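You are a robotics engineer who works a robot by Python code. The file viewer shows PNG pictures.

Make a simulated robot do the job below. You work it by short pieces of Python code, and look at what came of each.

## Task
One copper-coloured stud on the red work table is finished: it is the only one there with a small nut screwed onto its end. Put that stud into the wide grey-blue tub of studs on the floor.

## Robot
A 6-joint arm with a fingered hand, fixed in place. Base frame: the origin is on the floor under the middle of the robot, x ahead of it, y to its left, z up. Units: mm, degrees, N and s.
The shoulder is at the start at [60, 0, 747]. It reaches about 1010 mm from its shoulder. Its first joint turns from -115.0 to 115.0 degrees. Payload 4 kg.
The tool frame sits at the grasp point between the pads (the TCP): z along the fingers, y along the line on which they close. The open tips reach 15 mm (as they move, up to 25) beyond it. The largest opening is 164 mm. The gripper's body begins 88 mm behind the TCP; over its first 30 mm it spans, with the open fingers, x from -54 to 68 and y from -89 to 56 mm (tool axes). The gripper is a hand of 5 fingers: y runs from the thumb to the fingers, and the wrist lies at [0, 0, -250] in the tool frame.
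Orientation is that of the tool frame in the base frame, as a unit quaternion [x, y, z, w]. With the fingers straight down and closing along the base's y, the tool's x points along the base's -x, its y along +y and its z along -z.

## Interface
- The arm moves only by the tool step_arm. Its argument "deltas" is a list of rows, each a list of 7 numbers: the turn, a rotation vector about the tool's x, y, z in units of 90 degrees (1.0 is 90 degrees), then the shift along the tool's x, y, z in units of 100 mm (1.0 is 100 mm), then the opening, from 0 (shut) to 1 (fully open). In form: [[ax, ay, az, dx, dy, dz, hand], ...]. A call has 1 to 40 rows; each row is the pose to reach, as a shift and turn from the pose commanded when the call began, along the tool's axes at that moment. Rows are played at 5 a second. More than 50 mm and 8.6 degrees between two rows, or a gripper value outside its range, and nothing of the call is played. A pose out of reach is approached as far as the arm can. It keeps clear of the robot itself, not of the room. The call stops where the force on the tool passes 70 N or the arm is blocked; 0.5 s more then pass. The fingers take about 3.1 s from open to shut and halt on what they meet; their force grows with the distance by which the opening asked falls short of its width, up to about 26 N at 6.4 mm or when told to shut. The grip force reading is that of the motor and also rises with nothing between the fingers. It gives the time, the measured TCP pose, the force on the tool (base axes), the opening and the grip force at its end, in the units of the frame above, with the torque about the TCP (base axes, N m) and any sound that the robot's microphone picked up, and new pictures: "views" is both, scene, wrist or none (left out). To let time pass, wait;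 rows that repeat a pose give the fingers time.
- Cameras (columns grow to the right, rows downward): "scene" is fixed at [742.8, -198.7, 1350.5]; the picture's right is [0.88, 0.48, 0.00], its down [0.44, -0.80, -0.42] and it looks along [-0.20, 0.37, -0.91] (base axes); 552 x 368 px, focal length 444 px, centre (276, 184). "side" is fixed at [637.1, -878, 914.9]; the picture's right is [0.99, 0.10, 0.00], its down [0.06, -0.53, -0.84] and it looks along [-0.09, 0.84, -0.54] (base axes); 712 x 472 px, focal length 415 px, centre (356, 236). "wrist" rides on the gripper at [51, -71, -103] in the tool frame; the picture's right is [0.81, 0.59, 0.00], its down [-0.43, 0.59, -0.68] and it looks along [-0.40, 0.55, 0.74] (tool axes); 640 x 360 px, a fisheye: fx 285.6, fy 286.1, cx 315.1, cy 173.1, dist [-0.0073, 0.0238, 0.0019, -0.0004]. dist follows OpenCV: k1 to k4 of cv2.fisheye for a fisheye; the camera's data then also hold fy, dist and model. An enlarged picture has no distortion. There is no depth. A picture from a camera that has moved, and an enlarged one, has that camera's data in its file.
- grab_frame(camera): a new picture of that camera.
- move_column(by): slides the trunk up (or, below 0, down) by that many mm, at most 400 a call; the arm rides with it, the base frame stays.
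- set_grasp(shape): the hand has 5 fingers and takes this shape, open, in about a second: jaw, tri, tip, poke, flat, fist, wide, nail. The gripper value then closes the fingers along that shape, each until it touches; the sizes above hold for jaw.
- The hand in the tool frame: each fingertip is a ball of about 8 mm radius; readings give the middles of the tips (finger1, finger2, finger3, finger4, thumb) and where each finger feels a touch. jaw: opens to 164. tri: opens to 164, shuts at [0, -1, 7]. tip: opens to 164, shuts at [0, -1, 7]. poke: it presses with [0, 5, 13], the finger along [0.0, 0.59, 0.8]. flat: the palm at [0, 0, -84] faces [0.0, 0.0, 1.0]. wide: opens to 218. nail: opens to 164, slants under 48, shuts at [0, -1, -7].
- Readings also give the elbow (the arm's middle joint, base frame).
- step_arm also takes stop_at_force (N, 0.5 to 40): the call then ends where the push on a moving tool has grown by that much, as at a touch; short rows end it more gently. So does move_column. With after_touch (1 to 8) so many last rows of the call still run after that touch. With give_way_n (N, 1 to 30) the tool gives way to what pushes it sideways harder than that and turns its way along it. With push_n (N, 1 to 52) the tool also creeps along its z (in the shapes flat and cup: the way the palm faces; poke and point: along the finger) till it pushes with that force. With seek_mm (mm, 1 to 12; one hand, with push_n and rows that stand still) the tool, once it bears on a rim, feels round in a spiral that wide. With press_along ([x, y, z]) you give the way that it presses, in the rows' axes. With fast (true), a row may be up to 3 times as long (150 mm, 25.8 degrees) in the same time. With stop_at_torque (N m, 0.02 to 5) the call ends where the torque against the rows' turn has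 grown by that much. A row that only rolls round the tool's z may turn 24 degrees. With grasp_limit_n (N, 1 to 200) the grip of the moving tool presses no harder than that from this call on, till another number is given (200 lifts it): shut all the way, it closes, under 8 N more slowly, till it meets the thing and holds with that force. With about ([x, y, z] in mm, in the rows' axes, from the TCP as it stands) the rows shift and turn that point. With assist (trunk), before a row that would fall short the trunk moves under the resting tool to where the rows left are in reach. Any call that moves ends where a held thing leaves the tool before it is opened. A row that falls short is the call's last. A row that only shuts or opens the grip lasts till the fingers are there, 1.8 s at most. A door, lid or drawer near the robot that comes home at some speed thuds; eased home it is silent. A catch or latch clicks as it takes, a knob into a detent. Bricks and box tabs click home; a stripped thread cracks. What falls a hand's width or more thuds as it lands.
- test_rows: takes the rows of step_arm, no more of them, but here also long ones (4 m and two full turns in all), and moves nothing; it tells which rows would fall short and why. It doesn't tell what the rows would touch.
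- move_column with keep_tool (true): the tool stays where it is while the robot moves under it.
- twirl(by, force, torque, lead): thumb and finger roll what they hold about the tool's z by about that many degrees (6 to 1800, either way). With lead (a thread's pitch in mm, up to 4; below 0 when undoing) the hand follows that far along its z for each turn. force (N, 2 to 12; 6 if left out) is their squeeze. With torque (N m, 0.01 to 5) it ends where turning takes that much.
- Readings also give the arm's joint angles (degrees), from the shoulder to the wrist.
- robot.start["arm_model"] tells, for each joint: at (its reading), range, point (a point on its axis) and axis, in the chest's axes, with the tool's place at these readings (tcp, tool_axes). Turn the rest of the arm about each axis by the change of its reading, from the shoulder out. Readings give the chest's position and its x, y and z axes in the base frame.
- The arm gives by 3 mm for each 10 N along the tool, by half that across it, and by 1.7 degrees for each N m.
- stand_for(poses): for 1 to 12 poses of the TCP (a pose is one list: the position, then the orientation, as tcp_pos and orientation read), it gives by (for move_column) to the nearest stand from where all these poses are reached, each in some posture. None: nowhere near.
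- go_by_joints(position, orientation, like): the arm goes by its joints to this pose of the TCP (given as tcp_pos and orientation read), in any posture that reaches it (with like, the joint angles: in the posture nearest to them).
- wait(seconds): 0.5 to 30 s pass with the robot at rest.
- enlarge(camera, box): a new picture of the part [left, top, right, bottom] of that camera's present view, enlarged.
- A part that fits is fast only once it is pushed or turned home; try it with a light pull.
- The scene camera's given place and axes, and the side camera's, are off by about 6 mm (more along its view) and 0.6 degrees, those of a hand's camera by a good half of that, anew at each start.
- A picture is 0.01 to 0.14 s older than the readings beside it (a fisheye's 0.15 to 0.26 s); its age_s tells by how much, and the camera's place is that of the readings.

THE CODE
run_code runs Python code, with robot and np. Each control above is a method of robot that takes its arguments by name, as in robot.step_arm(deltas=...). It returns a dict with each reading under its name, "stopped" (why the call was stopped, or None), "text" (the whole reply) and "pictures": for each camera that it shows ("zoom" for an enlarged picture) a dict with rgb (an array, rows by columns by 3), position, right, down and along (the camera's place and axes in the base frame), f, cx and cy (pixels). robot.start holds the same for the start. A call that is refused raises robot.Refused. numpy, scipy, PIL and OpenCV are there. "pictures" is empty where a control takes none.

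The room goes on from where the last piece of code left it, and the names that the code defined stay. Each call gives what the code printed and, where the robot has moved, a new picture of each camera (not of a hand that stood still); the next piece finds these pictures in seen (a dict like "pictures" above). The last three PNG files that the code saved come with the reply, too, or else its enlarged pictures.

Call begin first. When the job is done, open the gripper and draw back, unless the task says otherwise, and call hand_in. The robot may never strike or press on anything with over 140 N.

Request:
begin()

```text
The code runs in /workdir/runs/start0.
clock: 0.0
tcp_pos: [355.2, 234.3, 736.8]
orientation: [0.0, 1.0, -0.001, 0.0]
force: [0.7, 0.6, 0.3]
moment: [0.0, 0.03, 0.01]
finger_gap: 164.1
grasp_force: 0.1
shape: jaw
fingertips: [[84.8, -27.9, 7.6], [53.4, 73.2, 8.0], [-52.9, 73.2, 7.4], [-84.5, -28.3, 7.4], [0.8, -89.0, 7.6]]
joint angles: [-38.2, -8.5, 0.0, 120.4, 0.0, 68.1, -51.7]
elbow: [48.0, -10.6, 1100.3]
trunk travel left (down, up): [-275.0, 715.0]
chest position: [-0.5, 1.4, 747.7]
chest axes: [[1.0, -0.0002, -0.0003], [0.0002, 1.0, -0.0014], [0.0003, 0.0014, 1.0]]
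at 0 s; pictures: scene, wrist, side
```

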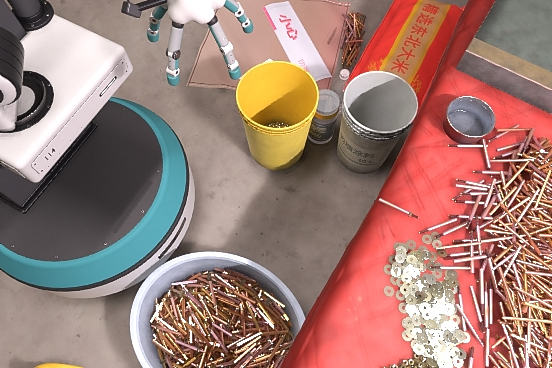

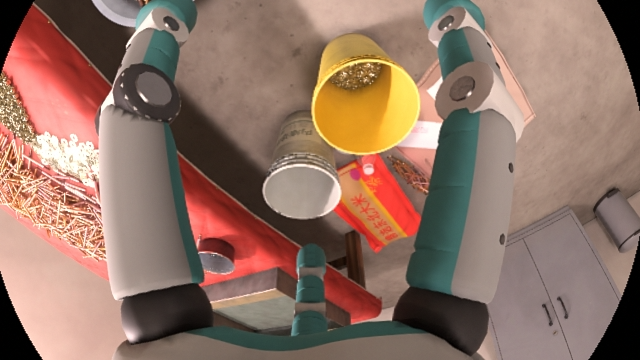

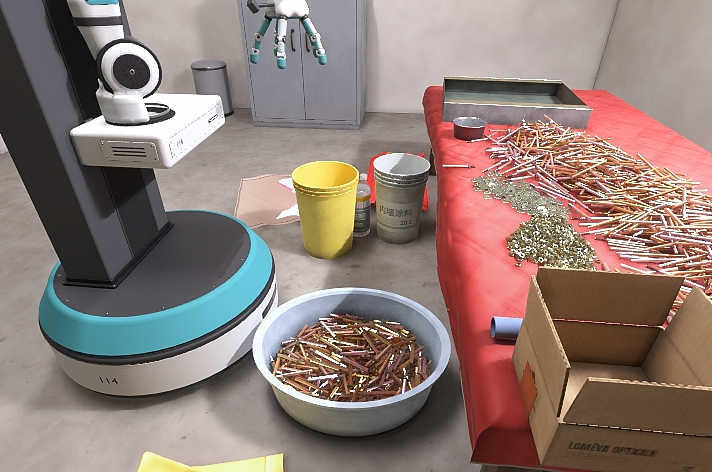

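```python
print(robot.start.keys())
print(robot.start['arm_model'])
for k,v in robot.start['pictures'].items():
    print(k,{a:b for a,b in v.items() if a!='rgb'})
r=robot.enlarge(camera='scene',box=[360,180,440,234])
z1=r['pictures']['zoom']
print({a:b for a,b in z1.items() if a!='rgb'})
r=robot.enlarge(camera='side',box=[425,140,505,194])
z2=r['pictures']['zoom']
r=robot.enlarge(camera='scene',box=[400,120,552,260])
```

```text
dict_keys(['stopped', 'text', 'clock', 'tcp_pos', 'orientation', 'force', 'moment', 'finger_gap', 'grasp_force', 'shape', 'fingertips', 'joint angles', 'elbow', 'trunk travel left (down, up)', 'chest position', 'chest axes', 'pictures', 'arm_model'])
{'at': [-38.24, -8.54, 0.0, 120.39, 0.01, 68.14, -51.75], 'range': [[-112.0, 112.0], [-18.0, 155.0], [0.0, 0.0], [2.0, 147.0], [-164.0, 164.0], [-81.0, 81.0], [-172.0, 172.0]], 'point': [[59.8, -0.9, -99.7], [59.7, -1.0, 0.3], [47.4, -10.9, 105.0], [48.7, -10.1, 355.0], [154.4, 73.2, 343.2], [354.8, 231.3, 241.2], [354.9, 231.4, 171.2]], 'axis': [[0.0003, 0.0014, -1.0], [-0.619, 0.7854, 0.0009], [0.0, 0.0, 0.0], [-0.619, 0.7854, 0.0009], [0.7291, 0.5751, -0.371], [-0.6189, 0.7854, 0.0011], [0.0004, 0.0017, -1.0]], 'slides': [False, False, False, False, False, False, False], 'tcp': [354.9, 231.7, -8.8], 'tool_axes': [[-1.0, 0.0003, -0.0004], [0.0003, 1.0, 0.0017], [0.0004, 0.0017, -1.0]]}
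scene {'position': array([ 742.8, -198.7, 1350.5]), 'right': array([0.8768, 0.4808, 0.    ]), 'down': array([ 0.4363, -0.7957, -0.4201]), 'along': array([-0.202 ,  0.3684, -0.9075]), 'f': 444.3, 'cx': 276.0, 'cy': 184.0, 'age_s': 0.04}
wrist {'position': array([303.2, 163.2, 839.4]), 'right': array([-0.8089,  0.5879, -0.0011]), 'down': array([0.4326, 0.5966, 0.6761]), 'along': array([ 0.3981,  0.5464, -0.7369]), 'f': 285.6, 'cx': 315.1, 'cy': 173.1, 'fy': 286.1, 'dist': array([-0.0073,  0.0238,  0.0019, -0.0004]), 'model': 'fisheye', 'age_s': 0.196}
side {'position': array([ 637.1, -878. ,  914.9]), 'right': array([0.9947, 0.1032, 0.    ]), 'down': array([ 0.0555, -0.5347, -0.8432]), 'along': array([-0.0871,  0.8387, -0.5376]), 'f': 414.9, 'cx': 356.0, 'cy': 236.0, 'age_s': 0.048}
{'position': array([ 742.8, -198.7, 1350.5]), 'right': array([0.8768, 0.4808, 0.    ]), 'down': array([ 0.4363, -0.7957, -0.4201]), 'along': array([-0.202 ,  0.3684, -0.9075]), 'f': 3028.0, 'cx': -569.0, 'cy': 27.3, 'age_s': 0.04}
at 0 s; pictures: 002_zoom.png, 003_zoom.png, 004_zoom.png
```

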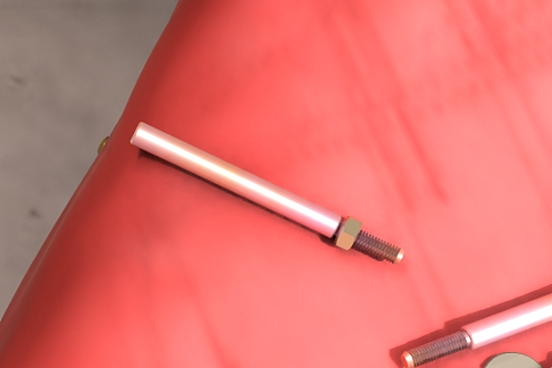

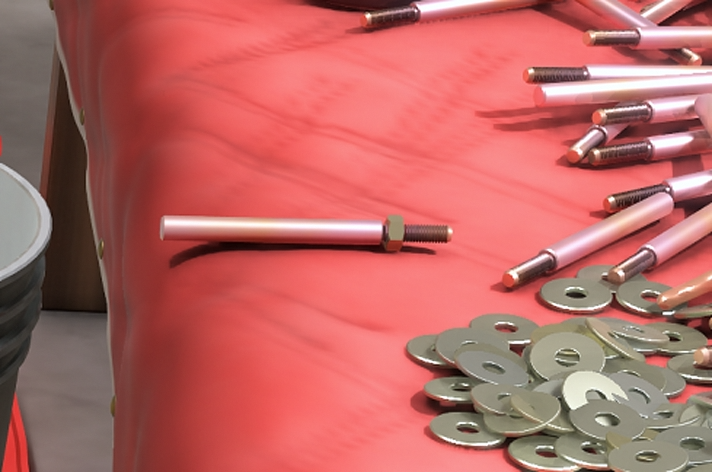

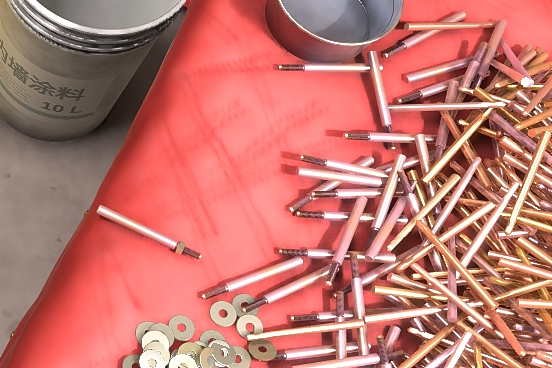

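```python
import cv2
from scipy.spatial.transform import Rotation as R
def ray(p,u,v):
    if p.get('model')=='fisheye':
        K=np.array([[p['f'],0,p['cx']],[0,p['fy'],p['cy']],[0,0,1]])
        x,y=cv2.fisheye.undistortPoints(np.array([[[u,v]]],float),K,np.array(p['dist']))[0,0]
    else:
        x=(u-p['cx'])/p['f'];y=(v-p['cy'])/p['f']
    d=np.array(p['along'])+x*np.array(p['right'])+y*np.array(p['down'])
    return np.array(p['position']),d/np.linalg.norm(d)
def tri(*rs):
    A=np.zeros((3,3));b=np.zeros(3)
    for o,d in rs:
        M=np.eye(3)-np.outer(d,d);A+=M;b+=M@o
    x=np.linalg.solve(A,b)
    return x,[round(float(np.linalg.norm(np.cross(x-o,d))),1) for o,d in rs]
def atz(p,u,v,z):
    o,d=ray(p,u,v);return o+d*(z-o[2])/d[2]
def proj(p,X):
    X=np.array(X,float)-p['position']
    c=np.array([X@p['right'],X@p['down'],X@p['along']])
    if p.get('model')=='fisheye':
        K=np.array([[p['f'],0,p['cx']],[0,p['fy'],p['cy']],[0,0,1]])
        return cv2.fisheye.projectPoints(c.reshape(1,1,3),np.zeros(3),np.zeros(3),K,np.array(p['dist']))[0][0,0]
    return np.array([p['cx']+p['f']*c[0]/c[2],p['cy']+p['f']*c[1]/c[2]])
np.set_printoptions(precision=1,suppress=True)
for n,a,b in [('butt',(136,133),(163,228)),('nut',(349,234),(394,233)),('tip',(402,257),(452,233))]:
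    print(n,tri(ray(z1,*a),ray(z2,*b)))
sc=robot.start['pictures']['scene'];sd=robot.start['pictures']['side']
for z in [120,150,180,210]:
    print(z)
    print(' side',[atz(sd,u,v,z) for u,v in [(253,345),(450,345),(350,288),(350,408)]])
    print(' scene',[atz(sc,u,v,z) for u,v in [(130,320),(205,252),(304,315),(160,268)]])
```

```text
butt (array([764.4, 243. , 448.9]), [4.7, 4.7])
nut (array([837.6, 242.6, 450.4]), [4.9, 4.9])
tip (array([855.5, 243. , 451. ]), [5.3, 5.3])
120
 side [array([ 302.6, -173.7,  120. ]), array([ 797.1, -122.4,  120. ]), array([520.3,  73.7, 120. ]), array([ 566.8, -326.5,  120. ])]
 scene [array([ 319.3, -238.1,  120. ]), array([394.2,  16.3, 120. ]), array([721.2,  -2.9, 120. ]), array([308.4, -83.5, 120. ])]
150
 side [array([ 315.2, -200.3,  150. ]), array([ 791.1, -150.9,  150. ]), array([524.7,  37.8, 150. ]), array([ 569.4, -347.3,  150. ])]
 scene [array([ 329.6, -237.1,  150. ]), array([402.7,  11. , 150. ]), array([721.7,  -7.7, 150. ]), array([319. , -86.3, 150. ])]
180
 side [array([ 327.8, -226.9,  180. ]), array([ 785.1, -179.4,  180. ]), array([529.1,   1.9, 180. ]), array([ 572.1, -368.1,  180. ])]
 scene [array([ 340. , -236.2,  180. ]), array([411.2,   5.8, 180. ]), array([722.3, -12.5, 180. ]), array([329.6, -89.1, 180. ])]
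210
 side [array([ 340.5, -253.4,  210. ]), array([ 779. , -207.9,  210. ]), array([533.5, -34. , 210. ]), array([ 574.7, -388.9,  210. ])]
 scene [array([ 350.3, -235.2,  210. ]), array([419.7,   0.6, 210. ]), array([722.8, -17.2, 210. ]), array([340.1, -91.9, 210. ])]
at 0 s; pictures: none, as the robot has not moved
```

```python
def show(r):
    print({k:r[k] for k in ['stopped','tcp_pos','orientation','force','finger_gap','grasp_force','fingertips','joint angles','trunk travel left (down, up)'] if k in r})
r=robot.set_grasp(shape='nail');print(r['text'])
R0=R.from_quat([0,1,0,0])
for lean in [0,5,8,10,12,15,20]:
    Rt=R.from_euler('y',-lean,degrees=True)*R0
    q=Rt.as_quat()
    for z in [450,520]:
        try:
            s=robot.stand_for(poses=[[808,243,z,*q]])
            print(lean,z,Rt.apply([0,0,1]).round(2),s['text'])
        except Exception as e: print(lean,e)
r=robot.step_arm(deltas=[[0,0,0,0,0,0,20/164]]*14,views='both');print(r['text'])
```

```text
clock: 0.9
tcp_pos: [355.3, 234.6, 736.5]
orientation: [0.0, 1.0, -0.001, 0.0]
force: [-0.1, -0.7, -0.2]
moment: [0.05, 0.02, -0.02]
finger_gap: 164.1
grasp_force: 0.0
shape: nail
fingertips: [[112.1, -36.5, -10.2], [53.4, 73.2, 8.0], [-52.9, 73.2, 7.4], [-112.1, -36.9, -10.0], [0.8, -89.0, 7.6]]
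joint angles: [-38.3, -8.4, 0.0, 120.3, 0.0, 68.1, -51.7]
elbow: [50.4, -8.7, 1102.5]
trunk travel left (down, up): [-275.0, 715.0]
chest position: [-0.5, 1.4, 747.7]
chest axes: [[1.0, 0.0, -0.0004], [0.0, 1.0, -0.0014], [0.0004, 0.0014, 1.0]]
0 450 [ 0.  0. -1.] by: None
0 520 [ 0.  0. -1.] by: None
5 450 [ 0.1  0.  -1. ] by: None
5 520 [ 0.1  0.  -1. ] by: None
8 450 [ 0.1  0.  -1. ] by: None
8 520 [ 0.1  0.  -1. ] by: None
10 450 [ 0.2  0.  -1. ] by: None
10 520 [ 0.2  0.  -1. ] by: None
12 450 [ 0.2  0.  -1. ] by: None
12 520 [ 0.2  0.  -1. ] by: None
15 450 [ 0.3  0.  -1. ] by: None
15 520 [ 0.3  0.  -1. ] by: None
20 450 [ 0.3  0.  -0.9] by: 0.0
20 520 [ 0.3  0.  -0.9] by: 0.0
clock: 7.4
tcp_pos: [356.1, 232.6, 737.6]
orientation: [0.0, 1.0, -0.001, 0.0]
force: [-0.5, -0.5, -0.4]
mean force: [0.09, -0.05, 0.01]
moment: [0.03, 0.02, -0.02]
finger_gap: 19.9
grasp_force: 0.1
shape: nail
fingertips: [[113.3, -36.2, -11.2], [10.7, 14.4, -7.1], [-10.3, 14.6, -7.3], [-112.9, -35.5, -11.7], [0.2, -17.8, -6.5]]
joint angles: [-38.2, -8.6, 0.0, 120.3, 0.0, 68.3, -51.8]
elbow: [49.4, -11.7, 1100.8]
joints allow a turn about the tool's z of: [220.0, -120.0]
trunk travel left (down, up): [-275.0, 715.0]
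chest position: [-0.5, 1.4, 747.7]
chest axes: [[1.0, 0.0, -0.0004], [0.0, 1.0, -0.0014], [0.0004, 0.0014, 1.0]]
at 7 s; pictures: scene, wrist, side
```

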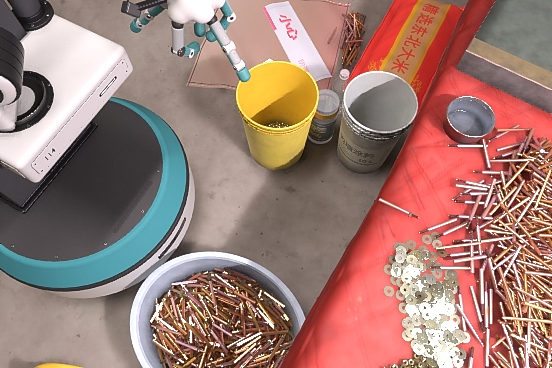

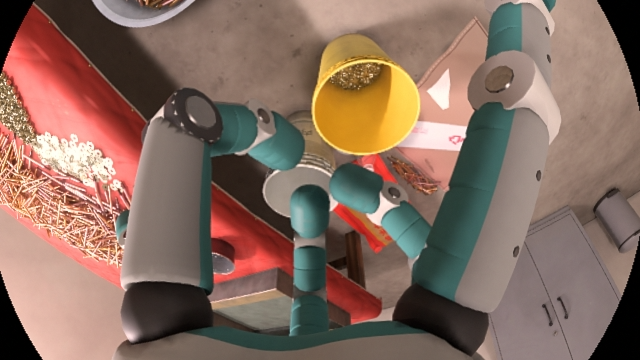

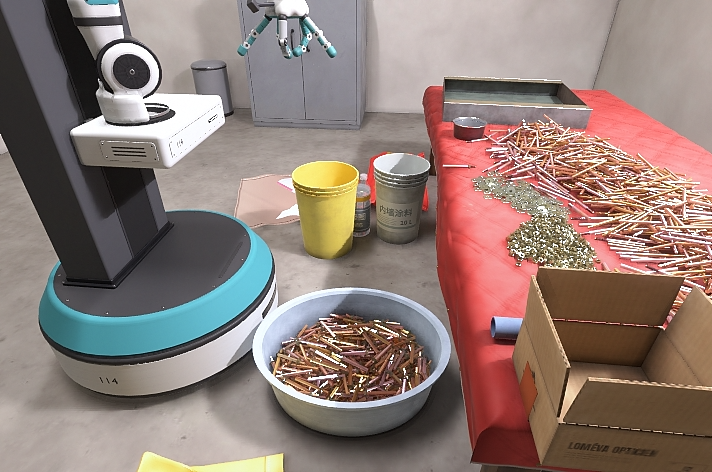

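```python
last=r
def pose(r): return np.array(r['tcp_pos'],float),R.from_quat(r['orientation'])
def Rl(lean,yaw=0): return R.from_euler('z',yaw,degrees=True)*R.from_euler('y',-lean,degrees=True)*R0
def row(p0,Ra,p1,Rb,g):
    return [*((Ra.inv()*Rb).as_rotvec(degrees=True)/90),*(Ra.inv().apply(np.array(p1)-p0)/100),g]
p0,Ra=pose(last)
for x in [795,810]:
  for lean in [6,8,10,12,14,16,18]:
    t=robot.test_rows(deltas=[row(p0,Ra,[x,243,520],Rl(lean),0.12),row(p0,Ra,[x,243,448],Rl(lean),0.12)])
    print(x,lean,t['text'].replace('\n',' | '))
```

```text
795 6 every row is in reach | fingertips at the last pose, as now bent (base frame): [[681.0, 208.0, 447.0], [782.0, 258.0, 454.0], [804.0, 258.0, 456.0], [905.0, 208.0, 470.0], [793.0, 226.0, 455.0]]
795 8 every row is in reach | fingertips at the last pose, as now bent (base frame): [[681.0, 208.0, 443.0], [782.0, 258.0, 453.0], [804.0, 258.0, 456.0], [904.0, 208.0, 474.0], [793.0, 226.0, 455.0]]
795 10 every row is in reach | fingertips at the last pose, as now bent (base frame): [[681.0, 208.0, 439.0], [782.0, 258.0, 453.0], [804.0, 258.0, 457.0], [903.0, 208.0, 478.0], [793.0, 226.0, 455.0]]
795 12 every row is in reach | fingertips at the last pose, as now bent (base frame): [[681.0, 208.0, 435.0], [782.0, 258.0, 452.0], [803.0, 258.0, 457.0], [902.0, 208.0, 482.0], [793.0, 226.0, 455.0]]
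795 14 every row is in reach | fingertips at the last pose, as now bent (base frame): [[682.0, 208.0, 431.0], [782.0, 258.0, 452.0], [803.0, 258.0, 457.0], [901.0, 208.0, 486.0], [792.0, 226.0, 454.0]]
795 16 every row is in reach | fingertips at the last pose, as now bent (base frame): [[682.0, 208.0, 427.0], [782.0, 258.0, 451.0], [803.0, 258.0, 458.0], [900.0, 208.0, 489.0], [792.0, 226.0, 454.0]]
795 18 every row is in reach | fingertips at the last pose, as now bent (base frame): [[683.0, 208.0, 423.0], [782.0, 258.0, 451.0], [802.0, 258.0, 458.0], [898.0, 208.0, 493.0], [792.0, 226.0, 454.0]]
810 6 would fall short: row 2 (row 2: the arm is stretched; short by 12.0 mm and 0.0 degrees; the last pose is in reach with the trunk moved by -50.0 mm; with assist the robot looks for a place from which the rows are in reach) | fingertips at the last pose, as now bent (base frame): [[696.0, 208.0, 447.0], [797.0, 258.0, 454.0], [819.0, 258.0, 456.0], [920.0, 208.0, 470.0], [808.0, 226.0, 455.0]]
810 8 every row is in reach | fingertips at the last pose, as now bent (base frame): [[696.0, 208.0, 443.0], [797.0, 258.0, 453.0], [819.0, 258.0, 456.0], [919.0, 208.0, 474.0], [808.0, 226.0, 455.0]]
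810 10 every row is in reach | fingertips at the last pose, as now bent (base frame): [[696.0, 208.0, 439.0], [797.0, 258.0, 453.0], [819.0, 258.0, 457.0], [918.0, 208.0, 478.0], [808.0, 226.0, 455.0]]
810 12 every row is in reach | fingertips at the last pose, as now bent (base frame): [[696.0, 208.0, 435.0], [797.0, 258.0, 452.0], [818.0, 258.0, 457.0], [917.0, 208.0, 482.0], [808.0, 226.0, 455.0]]
810 14 every row is in reach | fingertips at the last pose, as now bent (base frame): [[697.0, 208.0, 431.0], [797.0, 258.0, 452.0], [818.0, 258.0, 457.0], [916.0, 208.0, 486.0], [807.0, 226.0, 454.0]]
810 16 every row is in reach | fingertips at the last pose, as now bent (base frame): [[697.0, 208.0, 427.0], [797.0, 258.0, 451.0], [818.0, 258.0, 458.0], [915.0, 208.0, 489.0], [807.0, 226.0, 454.0]]
810 18 every row is in reach | fingertips at the last pose, as now bent (base frame): [[698.0, 208.0, 423.0], [797.0, 258.0, 451.0], [817.0, 258.0, 458.0], [913.0, 208.0, 493.0], [807.0, 226.0, 454.0]]
at 7 s; pictures: scene, wrist, side
```

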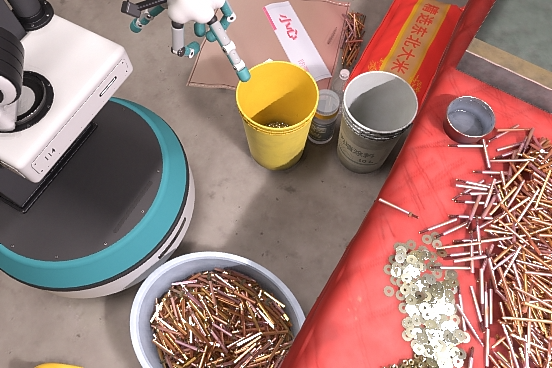

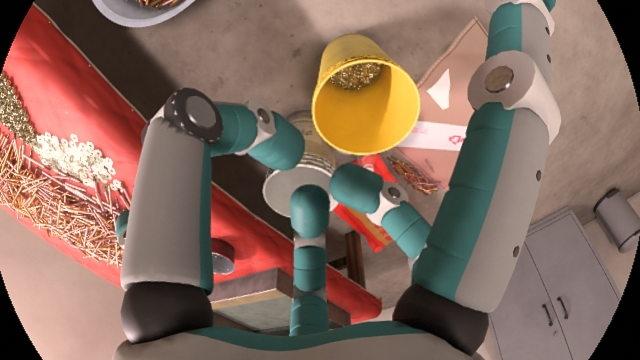

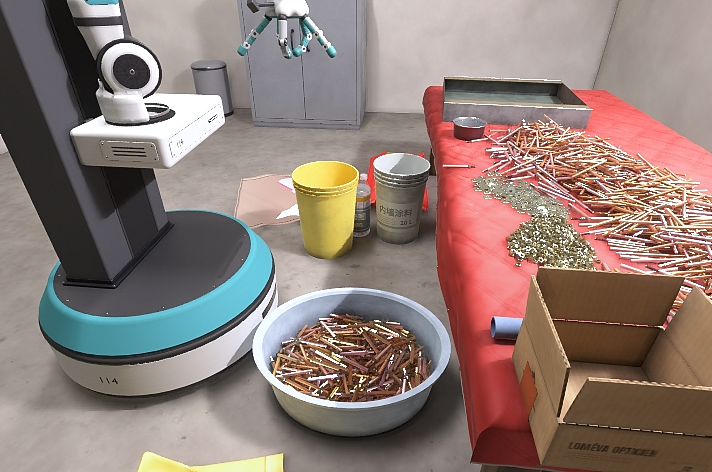

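```python
from PIL import Image
def plan(p0,Ra,p1,Rb,g,step=25,astep=5):
    p1=np.array(p1,float)
    rv=(Ra.inv()*Rb).as_rotvec(degrees=True);d=Ra.inv().apply(p1-p0)
    n=int(max(1,np.ceil(np.linalg.norm(d)/step),np.ceil(np.linalg.norm(rv)/astep)))
    return [[*(rv*i/n/90),*(d*i/n/100),g] for i in range(1,n+1)]
def go(p1,Rb,g,step=25,hold=1,**kw):
    global last
    p0,Ra=pose(last)
    rows=plan(p0,Ra,p1,Rb,g,step); rows+= [rows[-1]]*hold
    last=robot.step_arm(deltas=rows,**kw);show(last);return last
G=20/164
p0,Ra=pose(last)
print(robot.test_rows(deltas=plan(p0,Ra,[790,243,560],Rl(9),G))['text'])
r=go([790,243,560],Rl(9),G,views='both')
w1=robot.grab_frame(camera='wrist')['pictures']['wrist']
print(proj(w1,[764,243,449]),proj(w1,[855,243,451]))
```

```text
every row is in reach
fingertips at the last pose, as now bent (base frame): [[676.0, 208.0, 553.0], [777.0, 258.0, 565.0], [799.0, 258.0, 568.0], [899.0, 208.0, 588.0], [788.0, 226.0, 567.0]]
{'stopped': None, 'tcp_pos': [789.6, 243.3, 560.6], 'orientation': [-0.001, 0.997, 0.001, 0.079], 'force': [0.4, 0.3, 0.0], 'finger_gap': 19.9, 'grasp_force': 0.1, 'fingertips': [[113.3, -36.2, -11.2], [10.7, 14.4, -7.1], [-10.3, 14.6, -7.3], [-112.9, -35.5, -11.7], [0.2, -17.8, -6.5]], 'joint angles': [-19.4, 61.9, 0.0, 43.5, -3.2, 66.0, -69.7], 'trunk travel left (down, up)': [-275.0, 715.0]}
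[359.3  43.9] [268.8  97.9]
at 12 s; pictures: scene, wrist, side
```

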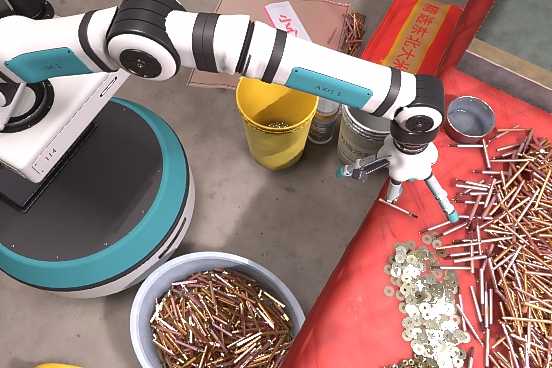

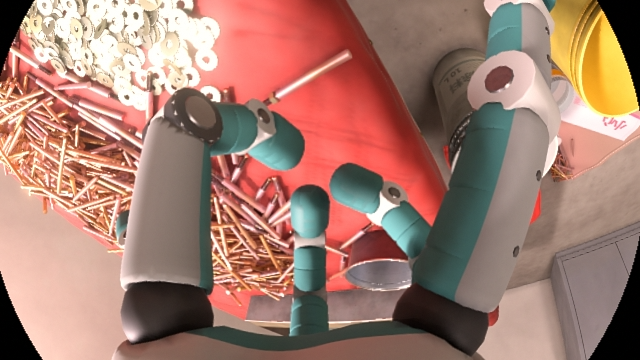

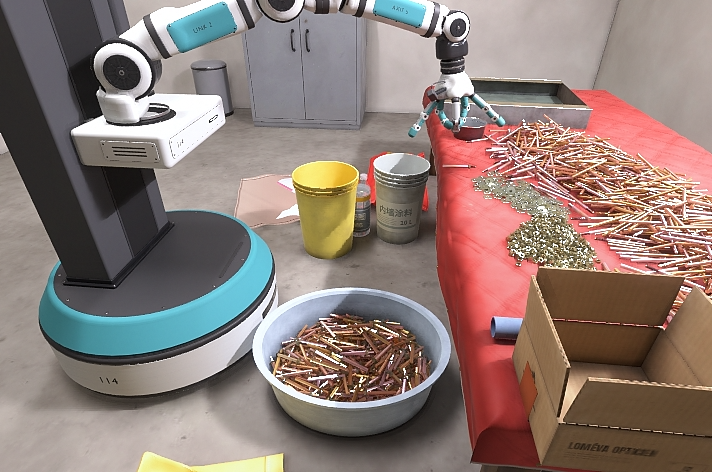

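```python
zs=[]
def zoomat(cam,p,X,w,h):
    u,v=proj(p,X);H,W=p['rgb'].shape[:2]
    l=int(np.clip(u-w/2,0,W-w));t=int(np.clip(v-h/2,0,H-h))
    return robot.enlarge(camera=cam,box=[l,t,l+w,t+h])['pictures']['zoom']
for P in [[815,262,550],[815,240,505],[790,225,510]]:
    r=go(P,Rl(9),G,hold=3)
    robot.wait(seconds=0.5)
    w=robot.grab_frame(camera='wrist')['pictures']['wrist']
    z=zoomat('wrist',w,[812,247,450],192,108);zs.append(z)
    print(z['rgb'].shape,z['f'],proj(z,[764,243,449]),proj(z,[855,243,451]))
```

```text
{'stopped': None, 'tcp_pos': [813.0, 262.7, 547.4], 'orientation': [-0.002, 0.997, 0.001, 0.079], 'force': [-0.7, -0.2, -1.1], 'finger_gap': 19.9, 'grasp_force': 0.0, 'fingertips': [[112.7, -35.7, -11.2], [10.7, 14.4, -7.1], [-10.3, 14.6, -7.3], [-112.9, -35.5, -11.7], [0.2, -17.8, -6.5]], 'joint angles': [-20.1, 80.3, 0.0, 11.5, -3.0, 79.6, -69.7], 'trunk travel left (down, up)': [-275.0, 715.0]}
(640, 640, 3) 796.7 [495.8 188.4] [175.2 415.1]
{'stopped': None, 'tcp_pos': [815.9, 239.8, 507.6], 'orientation': [0.003, 0.997, 0.0, 0.078], 'force': [0.4, -0.1, -0.6], 'finger_gap': 19.9, 'grasp_force': 0.0, 'fingertips': [[112.7, -35.7, -11.2], [10.7, 14.4, -7.1], [-10.3, 14.6, -7.3], [-112.9, -35.5, -11.7], [0.2, -17.8, -6.5]], 'joint angles': [-18.5, 75.4, 0.0, 26.7, -3.1, 69.3, -70.3], 'trunk travel left (down, up)': [-284.0, 706.0]}
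(640, 640, 3) 846.6 [527.8 196.5] [142.5 418.3]
{'stopped': None, 'tcp_pos': [789.6, 224.2, 508.9], 'orientation': [0.0, 0.997, -0.001, 0.078], 'force': [0.2, -0.1, 0.2], 'finger_gap': 19.9, 'grasp_force': 0.0, 'fingertips': [[112.7, -35.7, -11.2], [10.7, 14.4, -7.1], [-10.3, 14.6, -7.3], [-112.9, -35.5, -11.7], [0.2, -17.8, -6.5]], 'joint angles': [-18.0, 64.3, 0.0, 47.2, -3.2, 60.0, -70.6], 'trunk travel left (down, up)': [-284.0, 706.0]}
(640, 640, 3) 880.5 [506.2 219.1] [169.7 392.6]
at 18 s; pictures: scene, wrist, side, 044_zoom.png, 048_zoom.png, 052_zoom.png
```

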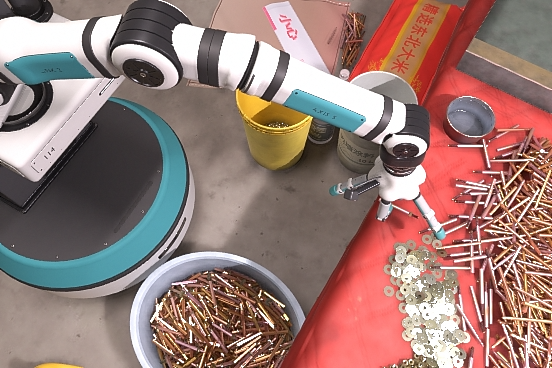

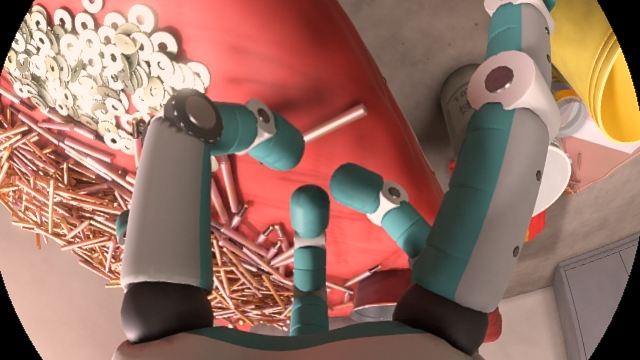

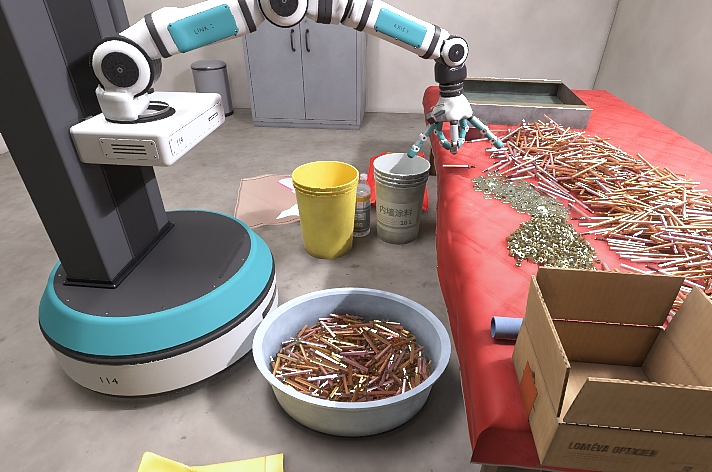

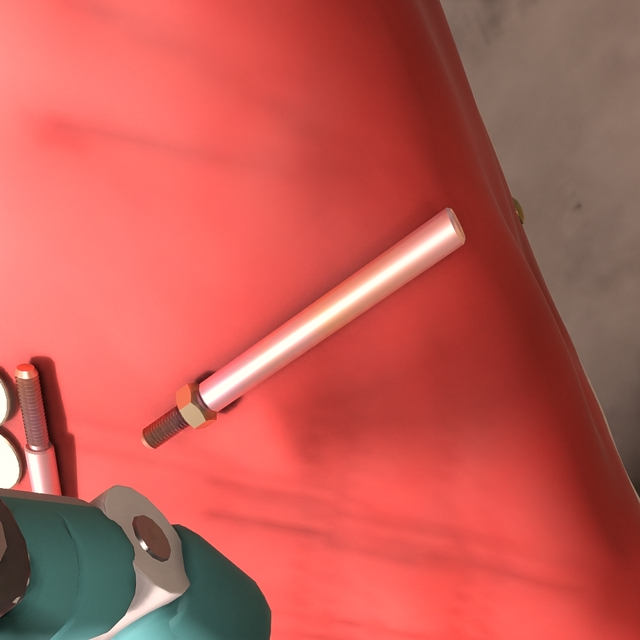

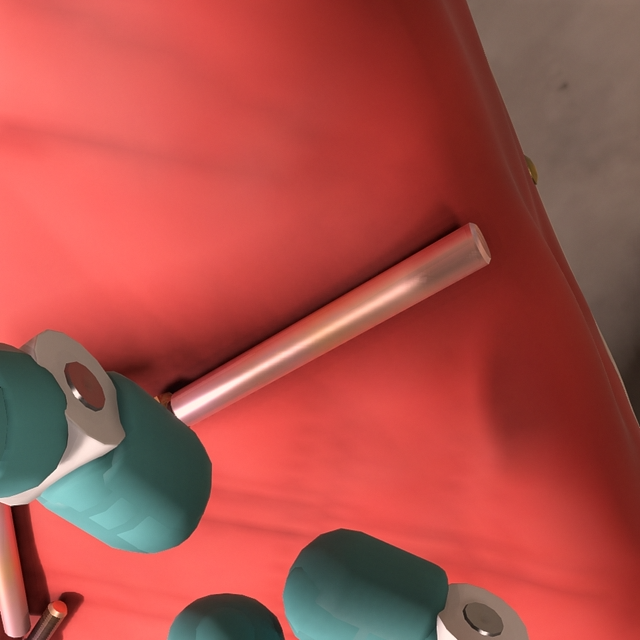

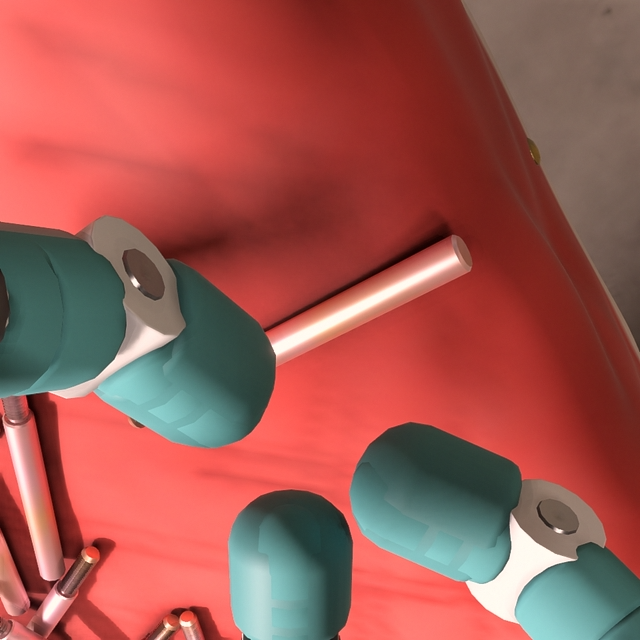

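```python
B,e=tri(ray(zs[0],456,226),ray(zs[1],480,243),ray(zs[2],461,253));print(B,e)
print('with side',tri(ray(zs[0],456,226),ray(zs[1],480,243),ray(zs[2],461,253),ray(z2,163,228)))
for z in [440,444,448,452]:
    print(z,atz(zs[0],456,226,z),atz(zs[1],480,243,z),atz(zs[2],461,253,z),'|',atz(zs[0],207,397,z),atz(zs[1],180,411,z),'|',atz(zs[0],147,440,z))
for z in zs: print(z['position'])
s=robot.enlarge(camera='side',box=[415,110,515,177])['pictures']['zoom']
```

```text
[773.7 243.5 453.3] [0.3, 0.6, 0.7]
with side (array([773.3, 245.5, 448.5]), [1.0, 1.6, 2.0, 4.0])
440 [775.3 247.1 440. ] [776.  250.9 440. ] [778.4 250.7 440. ] | [850.1 246.8 440. ] [853.3 251.5 440. ] | [873.5 247.1 440. ]
444 [774.7 246.  444. ] [775.3 248.9 444. ] [777.  248.3 444. ] | [848.1 245.7 444. ] [850.7 249.5 444. ] | [871. 246. 444.]
448 [774.1 244.9 448. ] [774.6 246.9 448. ] [775.6 246.  448. ] | [846.  244.6 448. ] [848.1 247.4 448. ] | [868.5 244.9 448. ]
452 [773.6 243.8 452. ] [774.  244.9 452. ] [774.3 243.6 452. ] | [844.  243.5 452. ] [845.5 245.4 452. ] | [866.  243.8 452. ]
[747.3 192.2 641.4]
[748.9 170.4 600.4]
[722.8 153.2 603.2]
at 18 s; pictures: 054_zoom.png
```

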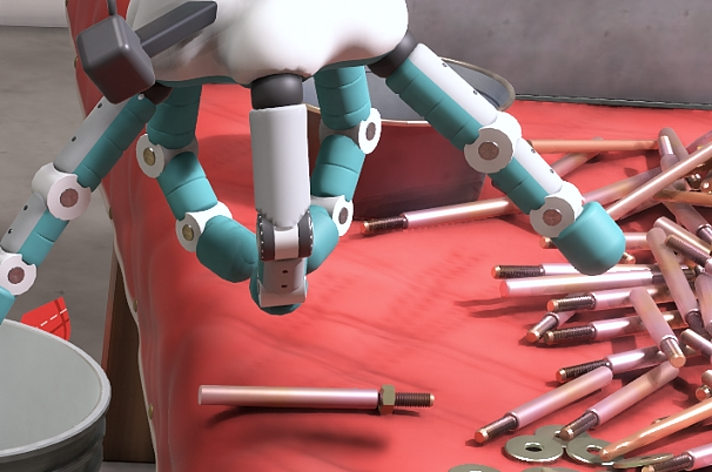

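```python
p0,Ra=pose(last)
for t in last['fingertips']:
    print(t,proj(zs[2],p0+Ra.apply(t)))
last=robot.move_column(by=-40,keep_tool=True);show(last)
G=22/164
r=go([809,245,485],Rl(9),G,step=10,hold=3)
last=robot.wait(seconds=0.5);show(last)
w=robot.grab_frame(camera='wrist')['pictures']['wrist']
z3=zoomat('wrist',w,[812,244,455],192,108)
s3=robot.enlarge(camera='side',box=[425,125,515,185])['pictures']['zoom']
c3=robot.enlarge(camera='scene',box=[365,175,485,255])['pictures']['zoom']
p0,Ra=pose(last)
for t in last['fingertips']:
    X=p0+Ra.apply(t);print(X,proj(z3,X),proj(s3,X),proj(c3,X))
```

```text
[112.7, -35.7, -11.2] [1290.3 -492.3]
[10.7, 14.4, -7.1] [420.1 477.9]
[-10.3, 14.6, -7.3] [309.  534.5]
[-112.9, -35.5, -11.7] [-341.4  630.9]
[0.2, -17.8, -6.5] [232.7 370.8]
{'stopped': None, 'tcp_pos': [790.1, 224.8, 510.6], 'orientation': [0.0, 0.997, -0.001, 0.078], 'force': [-0.1, -0.6, -0.1], 'finger_gap': 19.9, 'grasp_force': 0.2, 'fingertips': [[112.7, -35.7, -11.2], [10.7, 14.4, -7.1], [-10.3, 14.6, -7.3], [-112.9, -35.5, -11.7], [0.2, -17.8, -6.5]], 'joint angles': [-18.0, 61.9, 0.0, 46.5, -3.2, 63.0, -70.8], 'trunk travel left (down, up)': [-244.0, 746.0]}
{'stopped': None, 'tcp_pos': [810.5, 245.1, 484.7], 'orientation': [0.0, 0.997, -0.001, 0.078], 'force': [-0.2, -0.1, 0.0], 'finger_gap': 22.0, 'grasp_force': 0.1, 'fingertips': [[112.7, -35.7, -11.2], [11.0, 15.4, -7.0], [-11.7, 15.5, -6.9], [-112.9, -35.5, -11.7], [-0.4, -18.7, -6.7]], 'joint angles': [-19.0, 71.9, 0.0, 31.8, -3.2, 67.8, -70.0], 'trunk travel left (down, up)': [-244.0, 746.0]}
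{'stopped': None, 'tcp_pos': [810.6, 245.1, 484.8], 'orientation': [0.0, 0.997, -0.001, 0.078], 'force': [-0.9, 0.5, 0.5], 'finger_gap': 22.0, 'grasp_force': 0.1, 'fingertips': [[112.7, -35.7, -11.2], [11.0, 15.4, -7.0], [-11.7, 15.5, -6.9], [-112.9, -35.5, -11.7], [-0.4, -18.7, -6.7]], 'joint angles': [-19.0, 71.9, 0.0, 31.8, -3.2, 67.8, -70.0], 'trunk travel left (down, up)': [-244.0, 746.0]}
[697.5 209.4 478.4] [1265.9 -434.3] [-48.1 272.6] [-73.   88.4]
[798.6 260.5 490. ] [423.5 514.9] [235.7 199.1] [177.9  86. ]
[821.1 260.6 493.4] [305.6 572.2] [300.7 192.2] [226.  104.5]
[920.3 209.6 514. ] [-333.1  661.8] [624.8 199.2] [414.  284.6]
[810.  226.4 491.5] [224.3 406.2] [278.6 231.4] [173.9 156.4]
at 21 s; pictures: scene, wrist, side, 059_zoom.png, 060_zoom.png, 061_zoom.png
```

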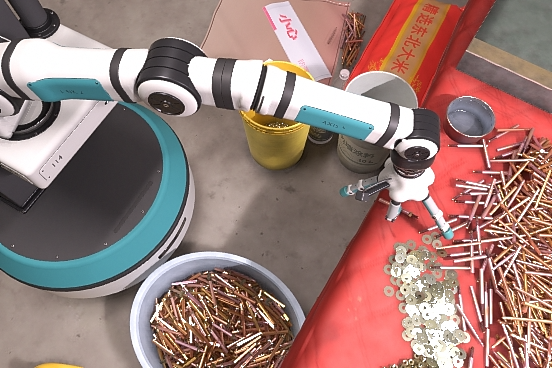

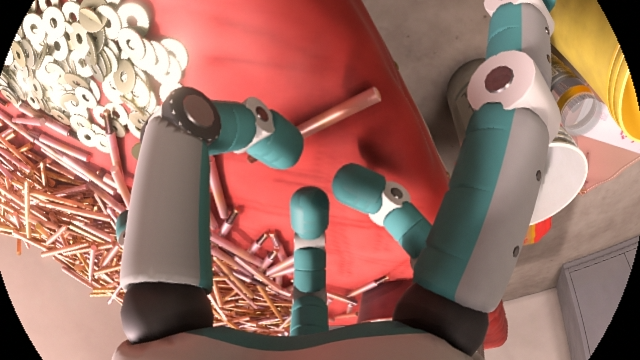

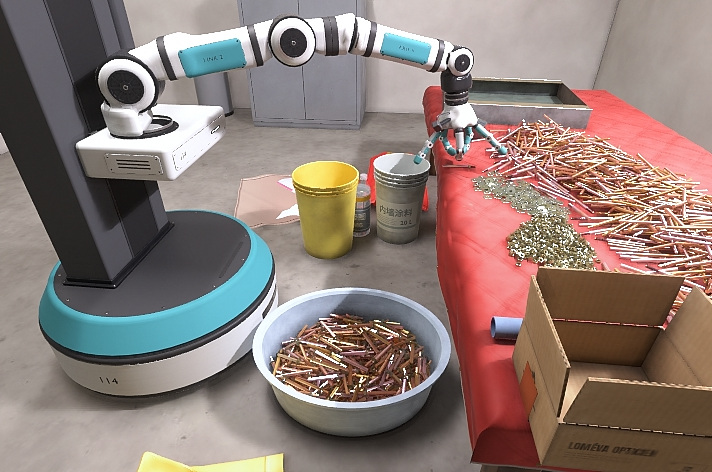

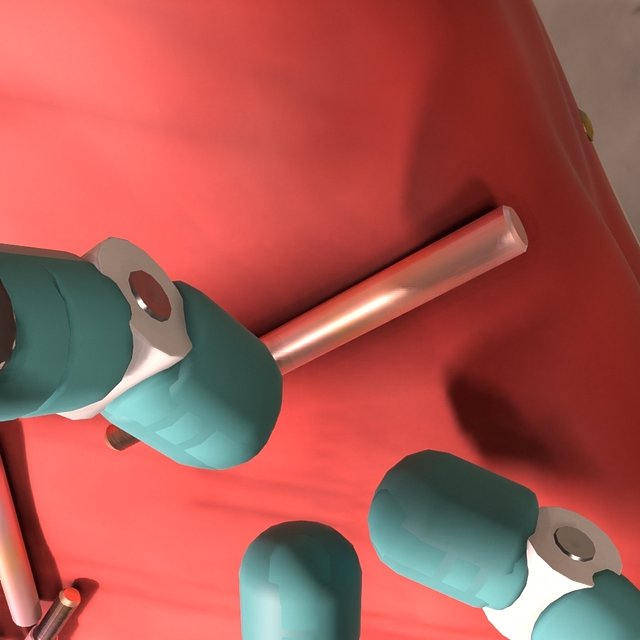

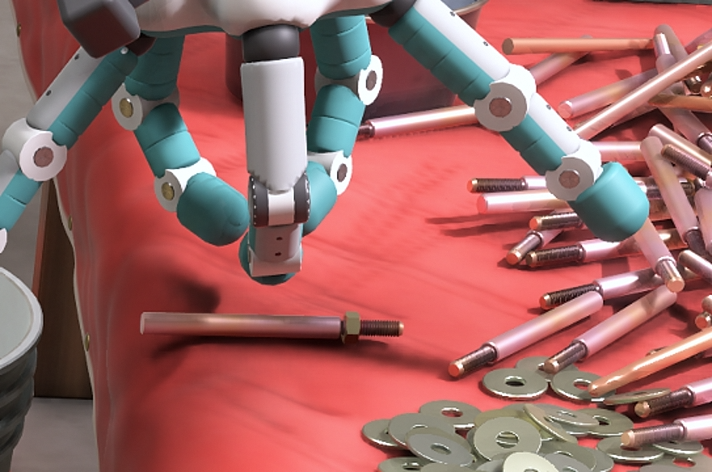

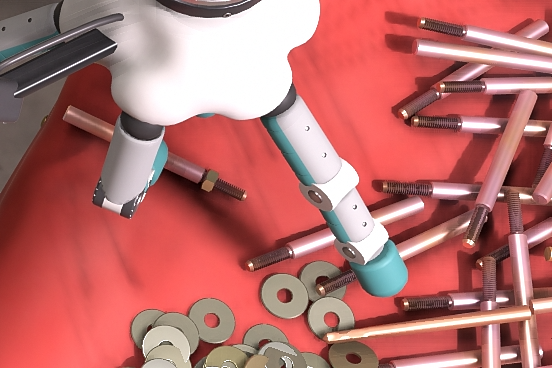

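```python
print(tri(ray(zs[0],456,226),ray(zs[1],480,243),ray(zs[2],461,253),ray(z3,515,229)))
r=go([809,245.3,464],Rl(9),G,step=4,hold=2,stop_at_force=4)
last=robot.wait(seconds=0.5);print(last['text'])
w=robot.grab_frame(camera='wrist')['pictures']['wrist']
z4=zoomat('wrist',w,[812,244,455],192,108)
s4=robot.enlarge(camera='side',box=[425,125,515,185])['pictures']['zoom']
p0,Ra=pose(last)
print(proj(z4,[773.7,243.5,453.3]),proj(z4,[844,243.5,453.3]))
```

```text
(array([773.6, 243.4, 453.7]), [0.3, 0.6, 0.7, 0.2])
{'stopped': None, 'tcp_pos': [807.0, 244.9, 462.1], 'orientation': [0.0, 0.997, -0.001, 0.078], 'force': [0.1, 0.0, 0.6], 'finger_gap': 22.0, 'grasp_force': 0.1, 'fingertips': [[112.7, -35.7, -11.2], [11.0, 15.4, -7.0], [-11.7, 15.5, -6.9], [-112.9, -35.5, -11.7], [-0.4, -18.7, -6.7]], 'joint angles': [-19.0, 73.0, 0.0, 32.7, -3.3, 65.8, -69.9], 'trunk travel left (down, up)': [-244.0, 746.0]}
clock: 23.5
tcp_pos: [807.0, 244.9, 462.1]
orientation: [0.0, 0.997, -0.001, 0.078]
force: [-0.3, -0.3, -0.1]
mean force: [-0.24, -0.12, -0.28]
moment: [-0.03, 0.03, -0.01]
finger_gap: 22.0
grasp_force: 0.1
shape: nail
fingertips: [[112.7, -35.7, -11.2], [11.0, 15.4, -7.0], [-11.7, 15.5, -6.9], [-112.9, -35.5, -11.7], [-0.4, -18.7, -6.7]]
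joint angles: [-19.0, 73.0, 0.0, 32.7, -3.3, 65.8, -69.9]
elbow: [390.7, 112.9, 786.0]
trunk travel left (down, up): [-244.0, 746.0]
chest position: [1.8, 1.0, 718.7]
chest axes: [[1.0, 0.0, -0.0024], [0.0, 1.0, -0.0018], [0.0024, 0.0018, 1.0]]
[542.1 218.2] [186.  383.1]
at 24 s; pictures: scene, wrist, side, 066_zoom.png, 067_zoom.png
```

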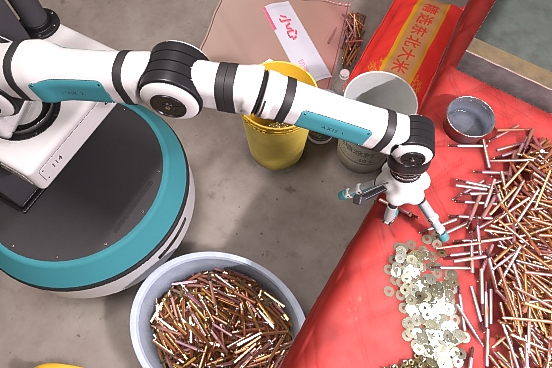

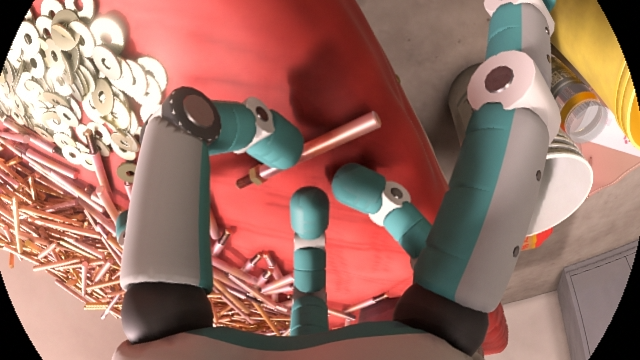

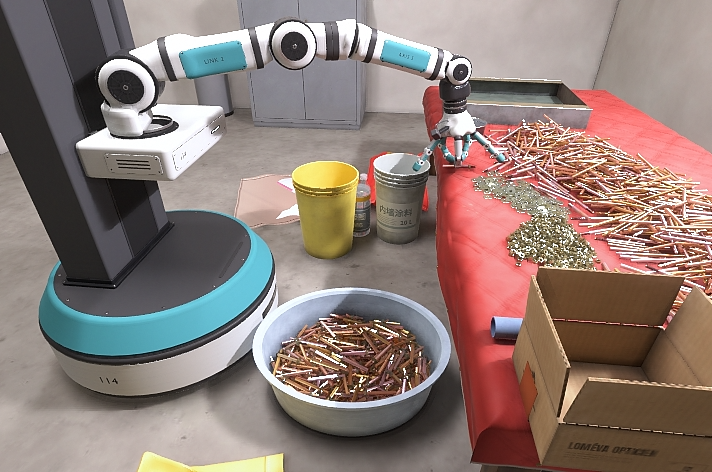

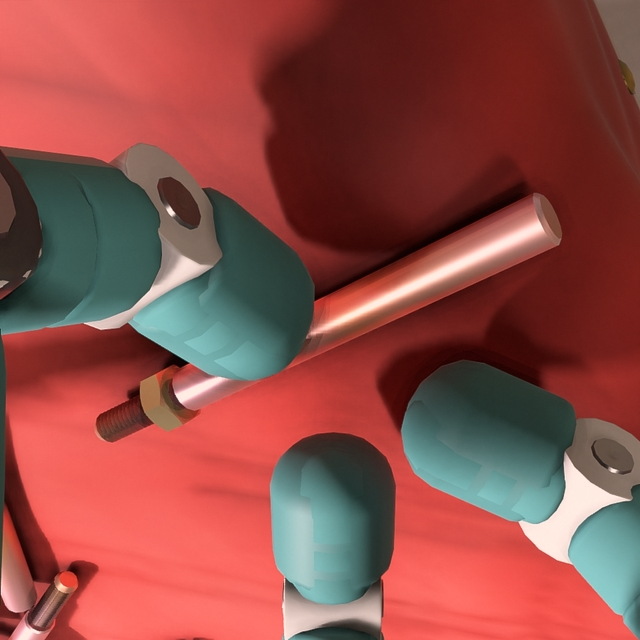

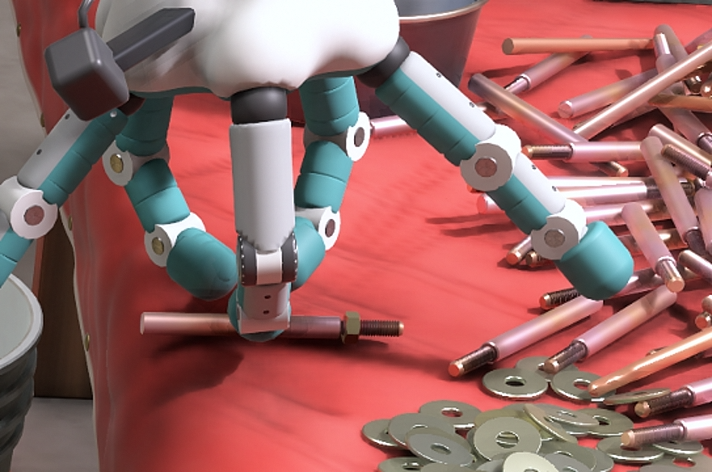

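```python
r=go([809,245.0,444],Rl(9),G,step=1.2,hold=1,stop_at_force=2.5)
print(r['text'])
last=robot.wait(seconds=0.5);print(last['text'])
w=robot.grab_frame(camera='wrist')['pictures']['wrist']
z4=zoomat('wrist',w,[812,244,455],192,108)
s4=robot.enlarge(camera='side',box=[425,125,515,185])['pictures']['zoom']
```

```text
{'stopped': "stopped in row 13: the force on the tool changed by as much as was asked; the commanded pose now lies on the row's line, as far along as the tool got", 'tcp_pos': [809.0, 246.2, 451.4], 'orientation': [0.0, 0.997, -0.001, 0.078], 'force': [-0.1, 0.1, 1.8], 'finger_gap': 22.4, 'grasp_force': 0.1, 'fingertips': [[112.7, -35.7, -11.2], [10.8, 15.3, -7.6], [-11.7, 15.5, -6.9], [-112.9, -35.5, -11.7], [-0.4, -18.7, -6.7]], 'joint angles': [-19.0, 74.9, 0.0, 30.9, -3.2, 65.8, -69.9], 'trunk travel left (down, up)': [-247.0, 743.0]}
clock: 26.6
tcp_pos: [809.0, 246.2, 451.4]
orientation: [0.0, 0.997, -0.001, 0.078]
force: [-0.1, 0.1, 1.8]
moment: [0.03, 0.02, 0.02]
finger_gap: 22.4
grasp_force: 0.1
shape: nail
fingertips: [[112.7, -35.7, -11.2], [10.8, 15.3, -7.6], [-11.7, 15.5, -6.9], [-112.9, -35.5, -11.7], [-0.4, -18.7, -6.7]]
touch: [-, [13.1, 12.6, 0.2], -, -, -]
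joint angles: [-19.0, 74.9, 0.0, 30.9, -3.2, 65.8, -69.9]
elbow: [397.3, 113.9, 771.0]
joints allow a turn about the tool's z of: [240.0, -100.0]
trunk travel left (down, up): [-247.0, 743.0]
chest position: [1.7, 0.9, 718.7]
chest axes: [[1.0, 0.0, -0.0023], [0.0, 1.0, -0.0017], [0.0023, 0.0017, 1.0]]
stopped in row 13: the force on the tool changed by as much as was asked; the commanded pose now lies on the row's line, as far along as the tool got
clock: 27.1
tcp_pos: [808.6, 244.2, 452.4]
orientation: [0.0, 0.997, -0.001, 0.077]
force: [-0.8, -0.2, 2.2]
mean force: [-0.15, -0.2, 1.64]
moment: [0.02, 0.01, 0.01]
finger_gap: 21.9
grasp_force: 0.0
shape: nail
fingertips: [[112.7, -35.7, -11.2], [9.9, 15.1, -8.3], [-11.7, 15.5, -6.9], [-112.9, -35.5, -11.7], [-0.4, -18.7, -6.7]]
touch: [-, [12.5, 13.1, 0.0], -, -, -]
joint angles: [-19.0, 74.3, 0.0, 31.8, -3.2, 65.4, -69.9]
elbow: [392.9, 113.7, 775.3]
trunk travel left (down, up): [-247.0, 743.0]
chest position: [1.7, 0.9, 718.7]
chest axes: [[1.0, 0.0, -0.0022], [0.0, 1.0, -0.0017], [0.0022, 0.0017, 1.0]]
at 27 s; pictures: scene, wrist, side, 072_zoom.png, 073_zoom.png
```

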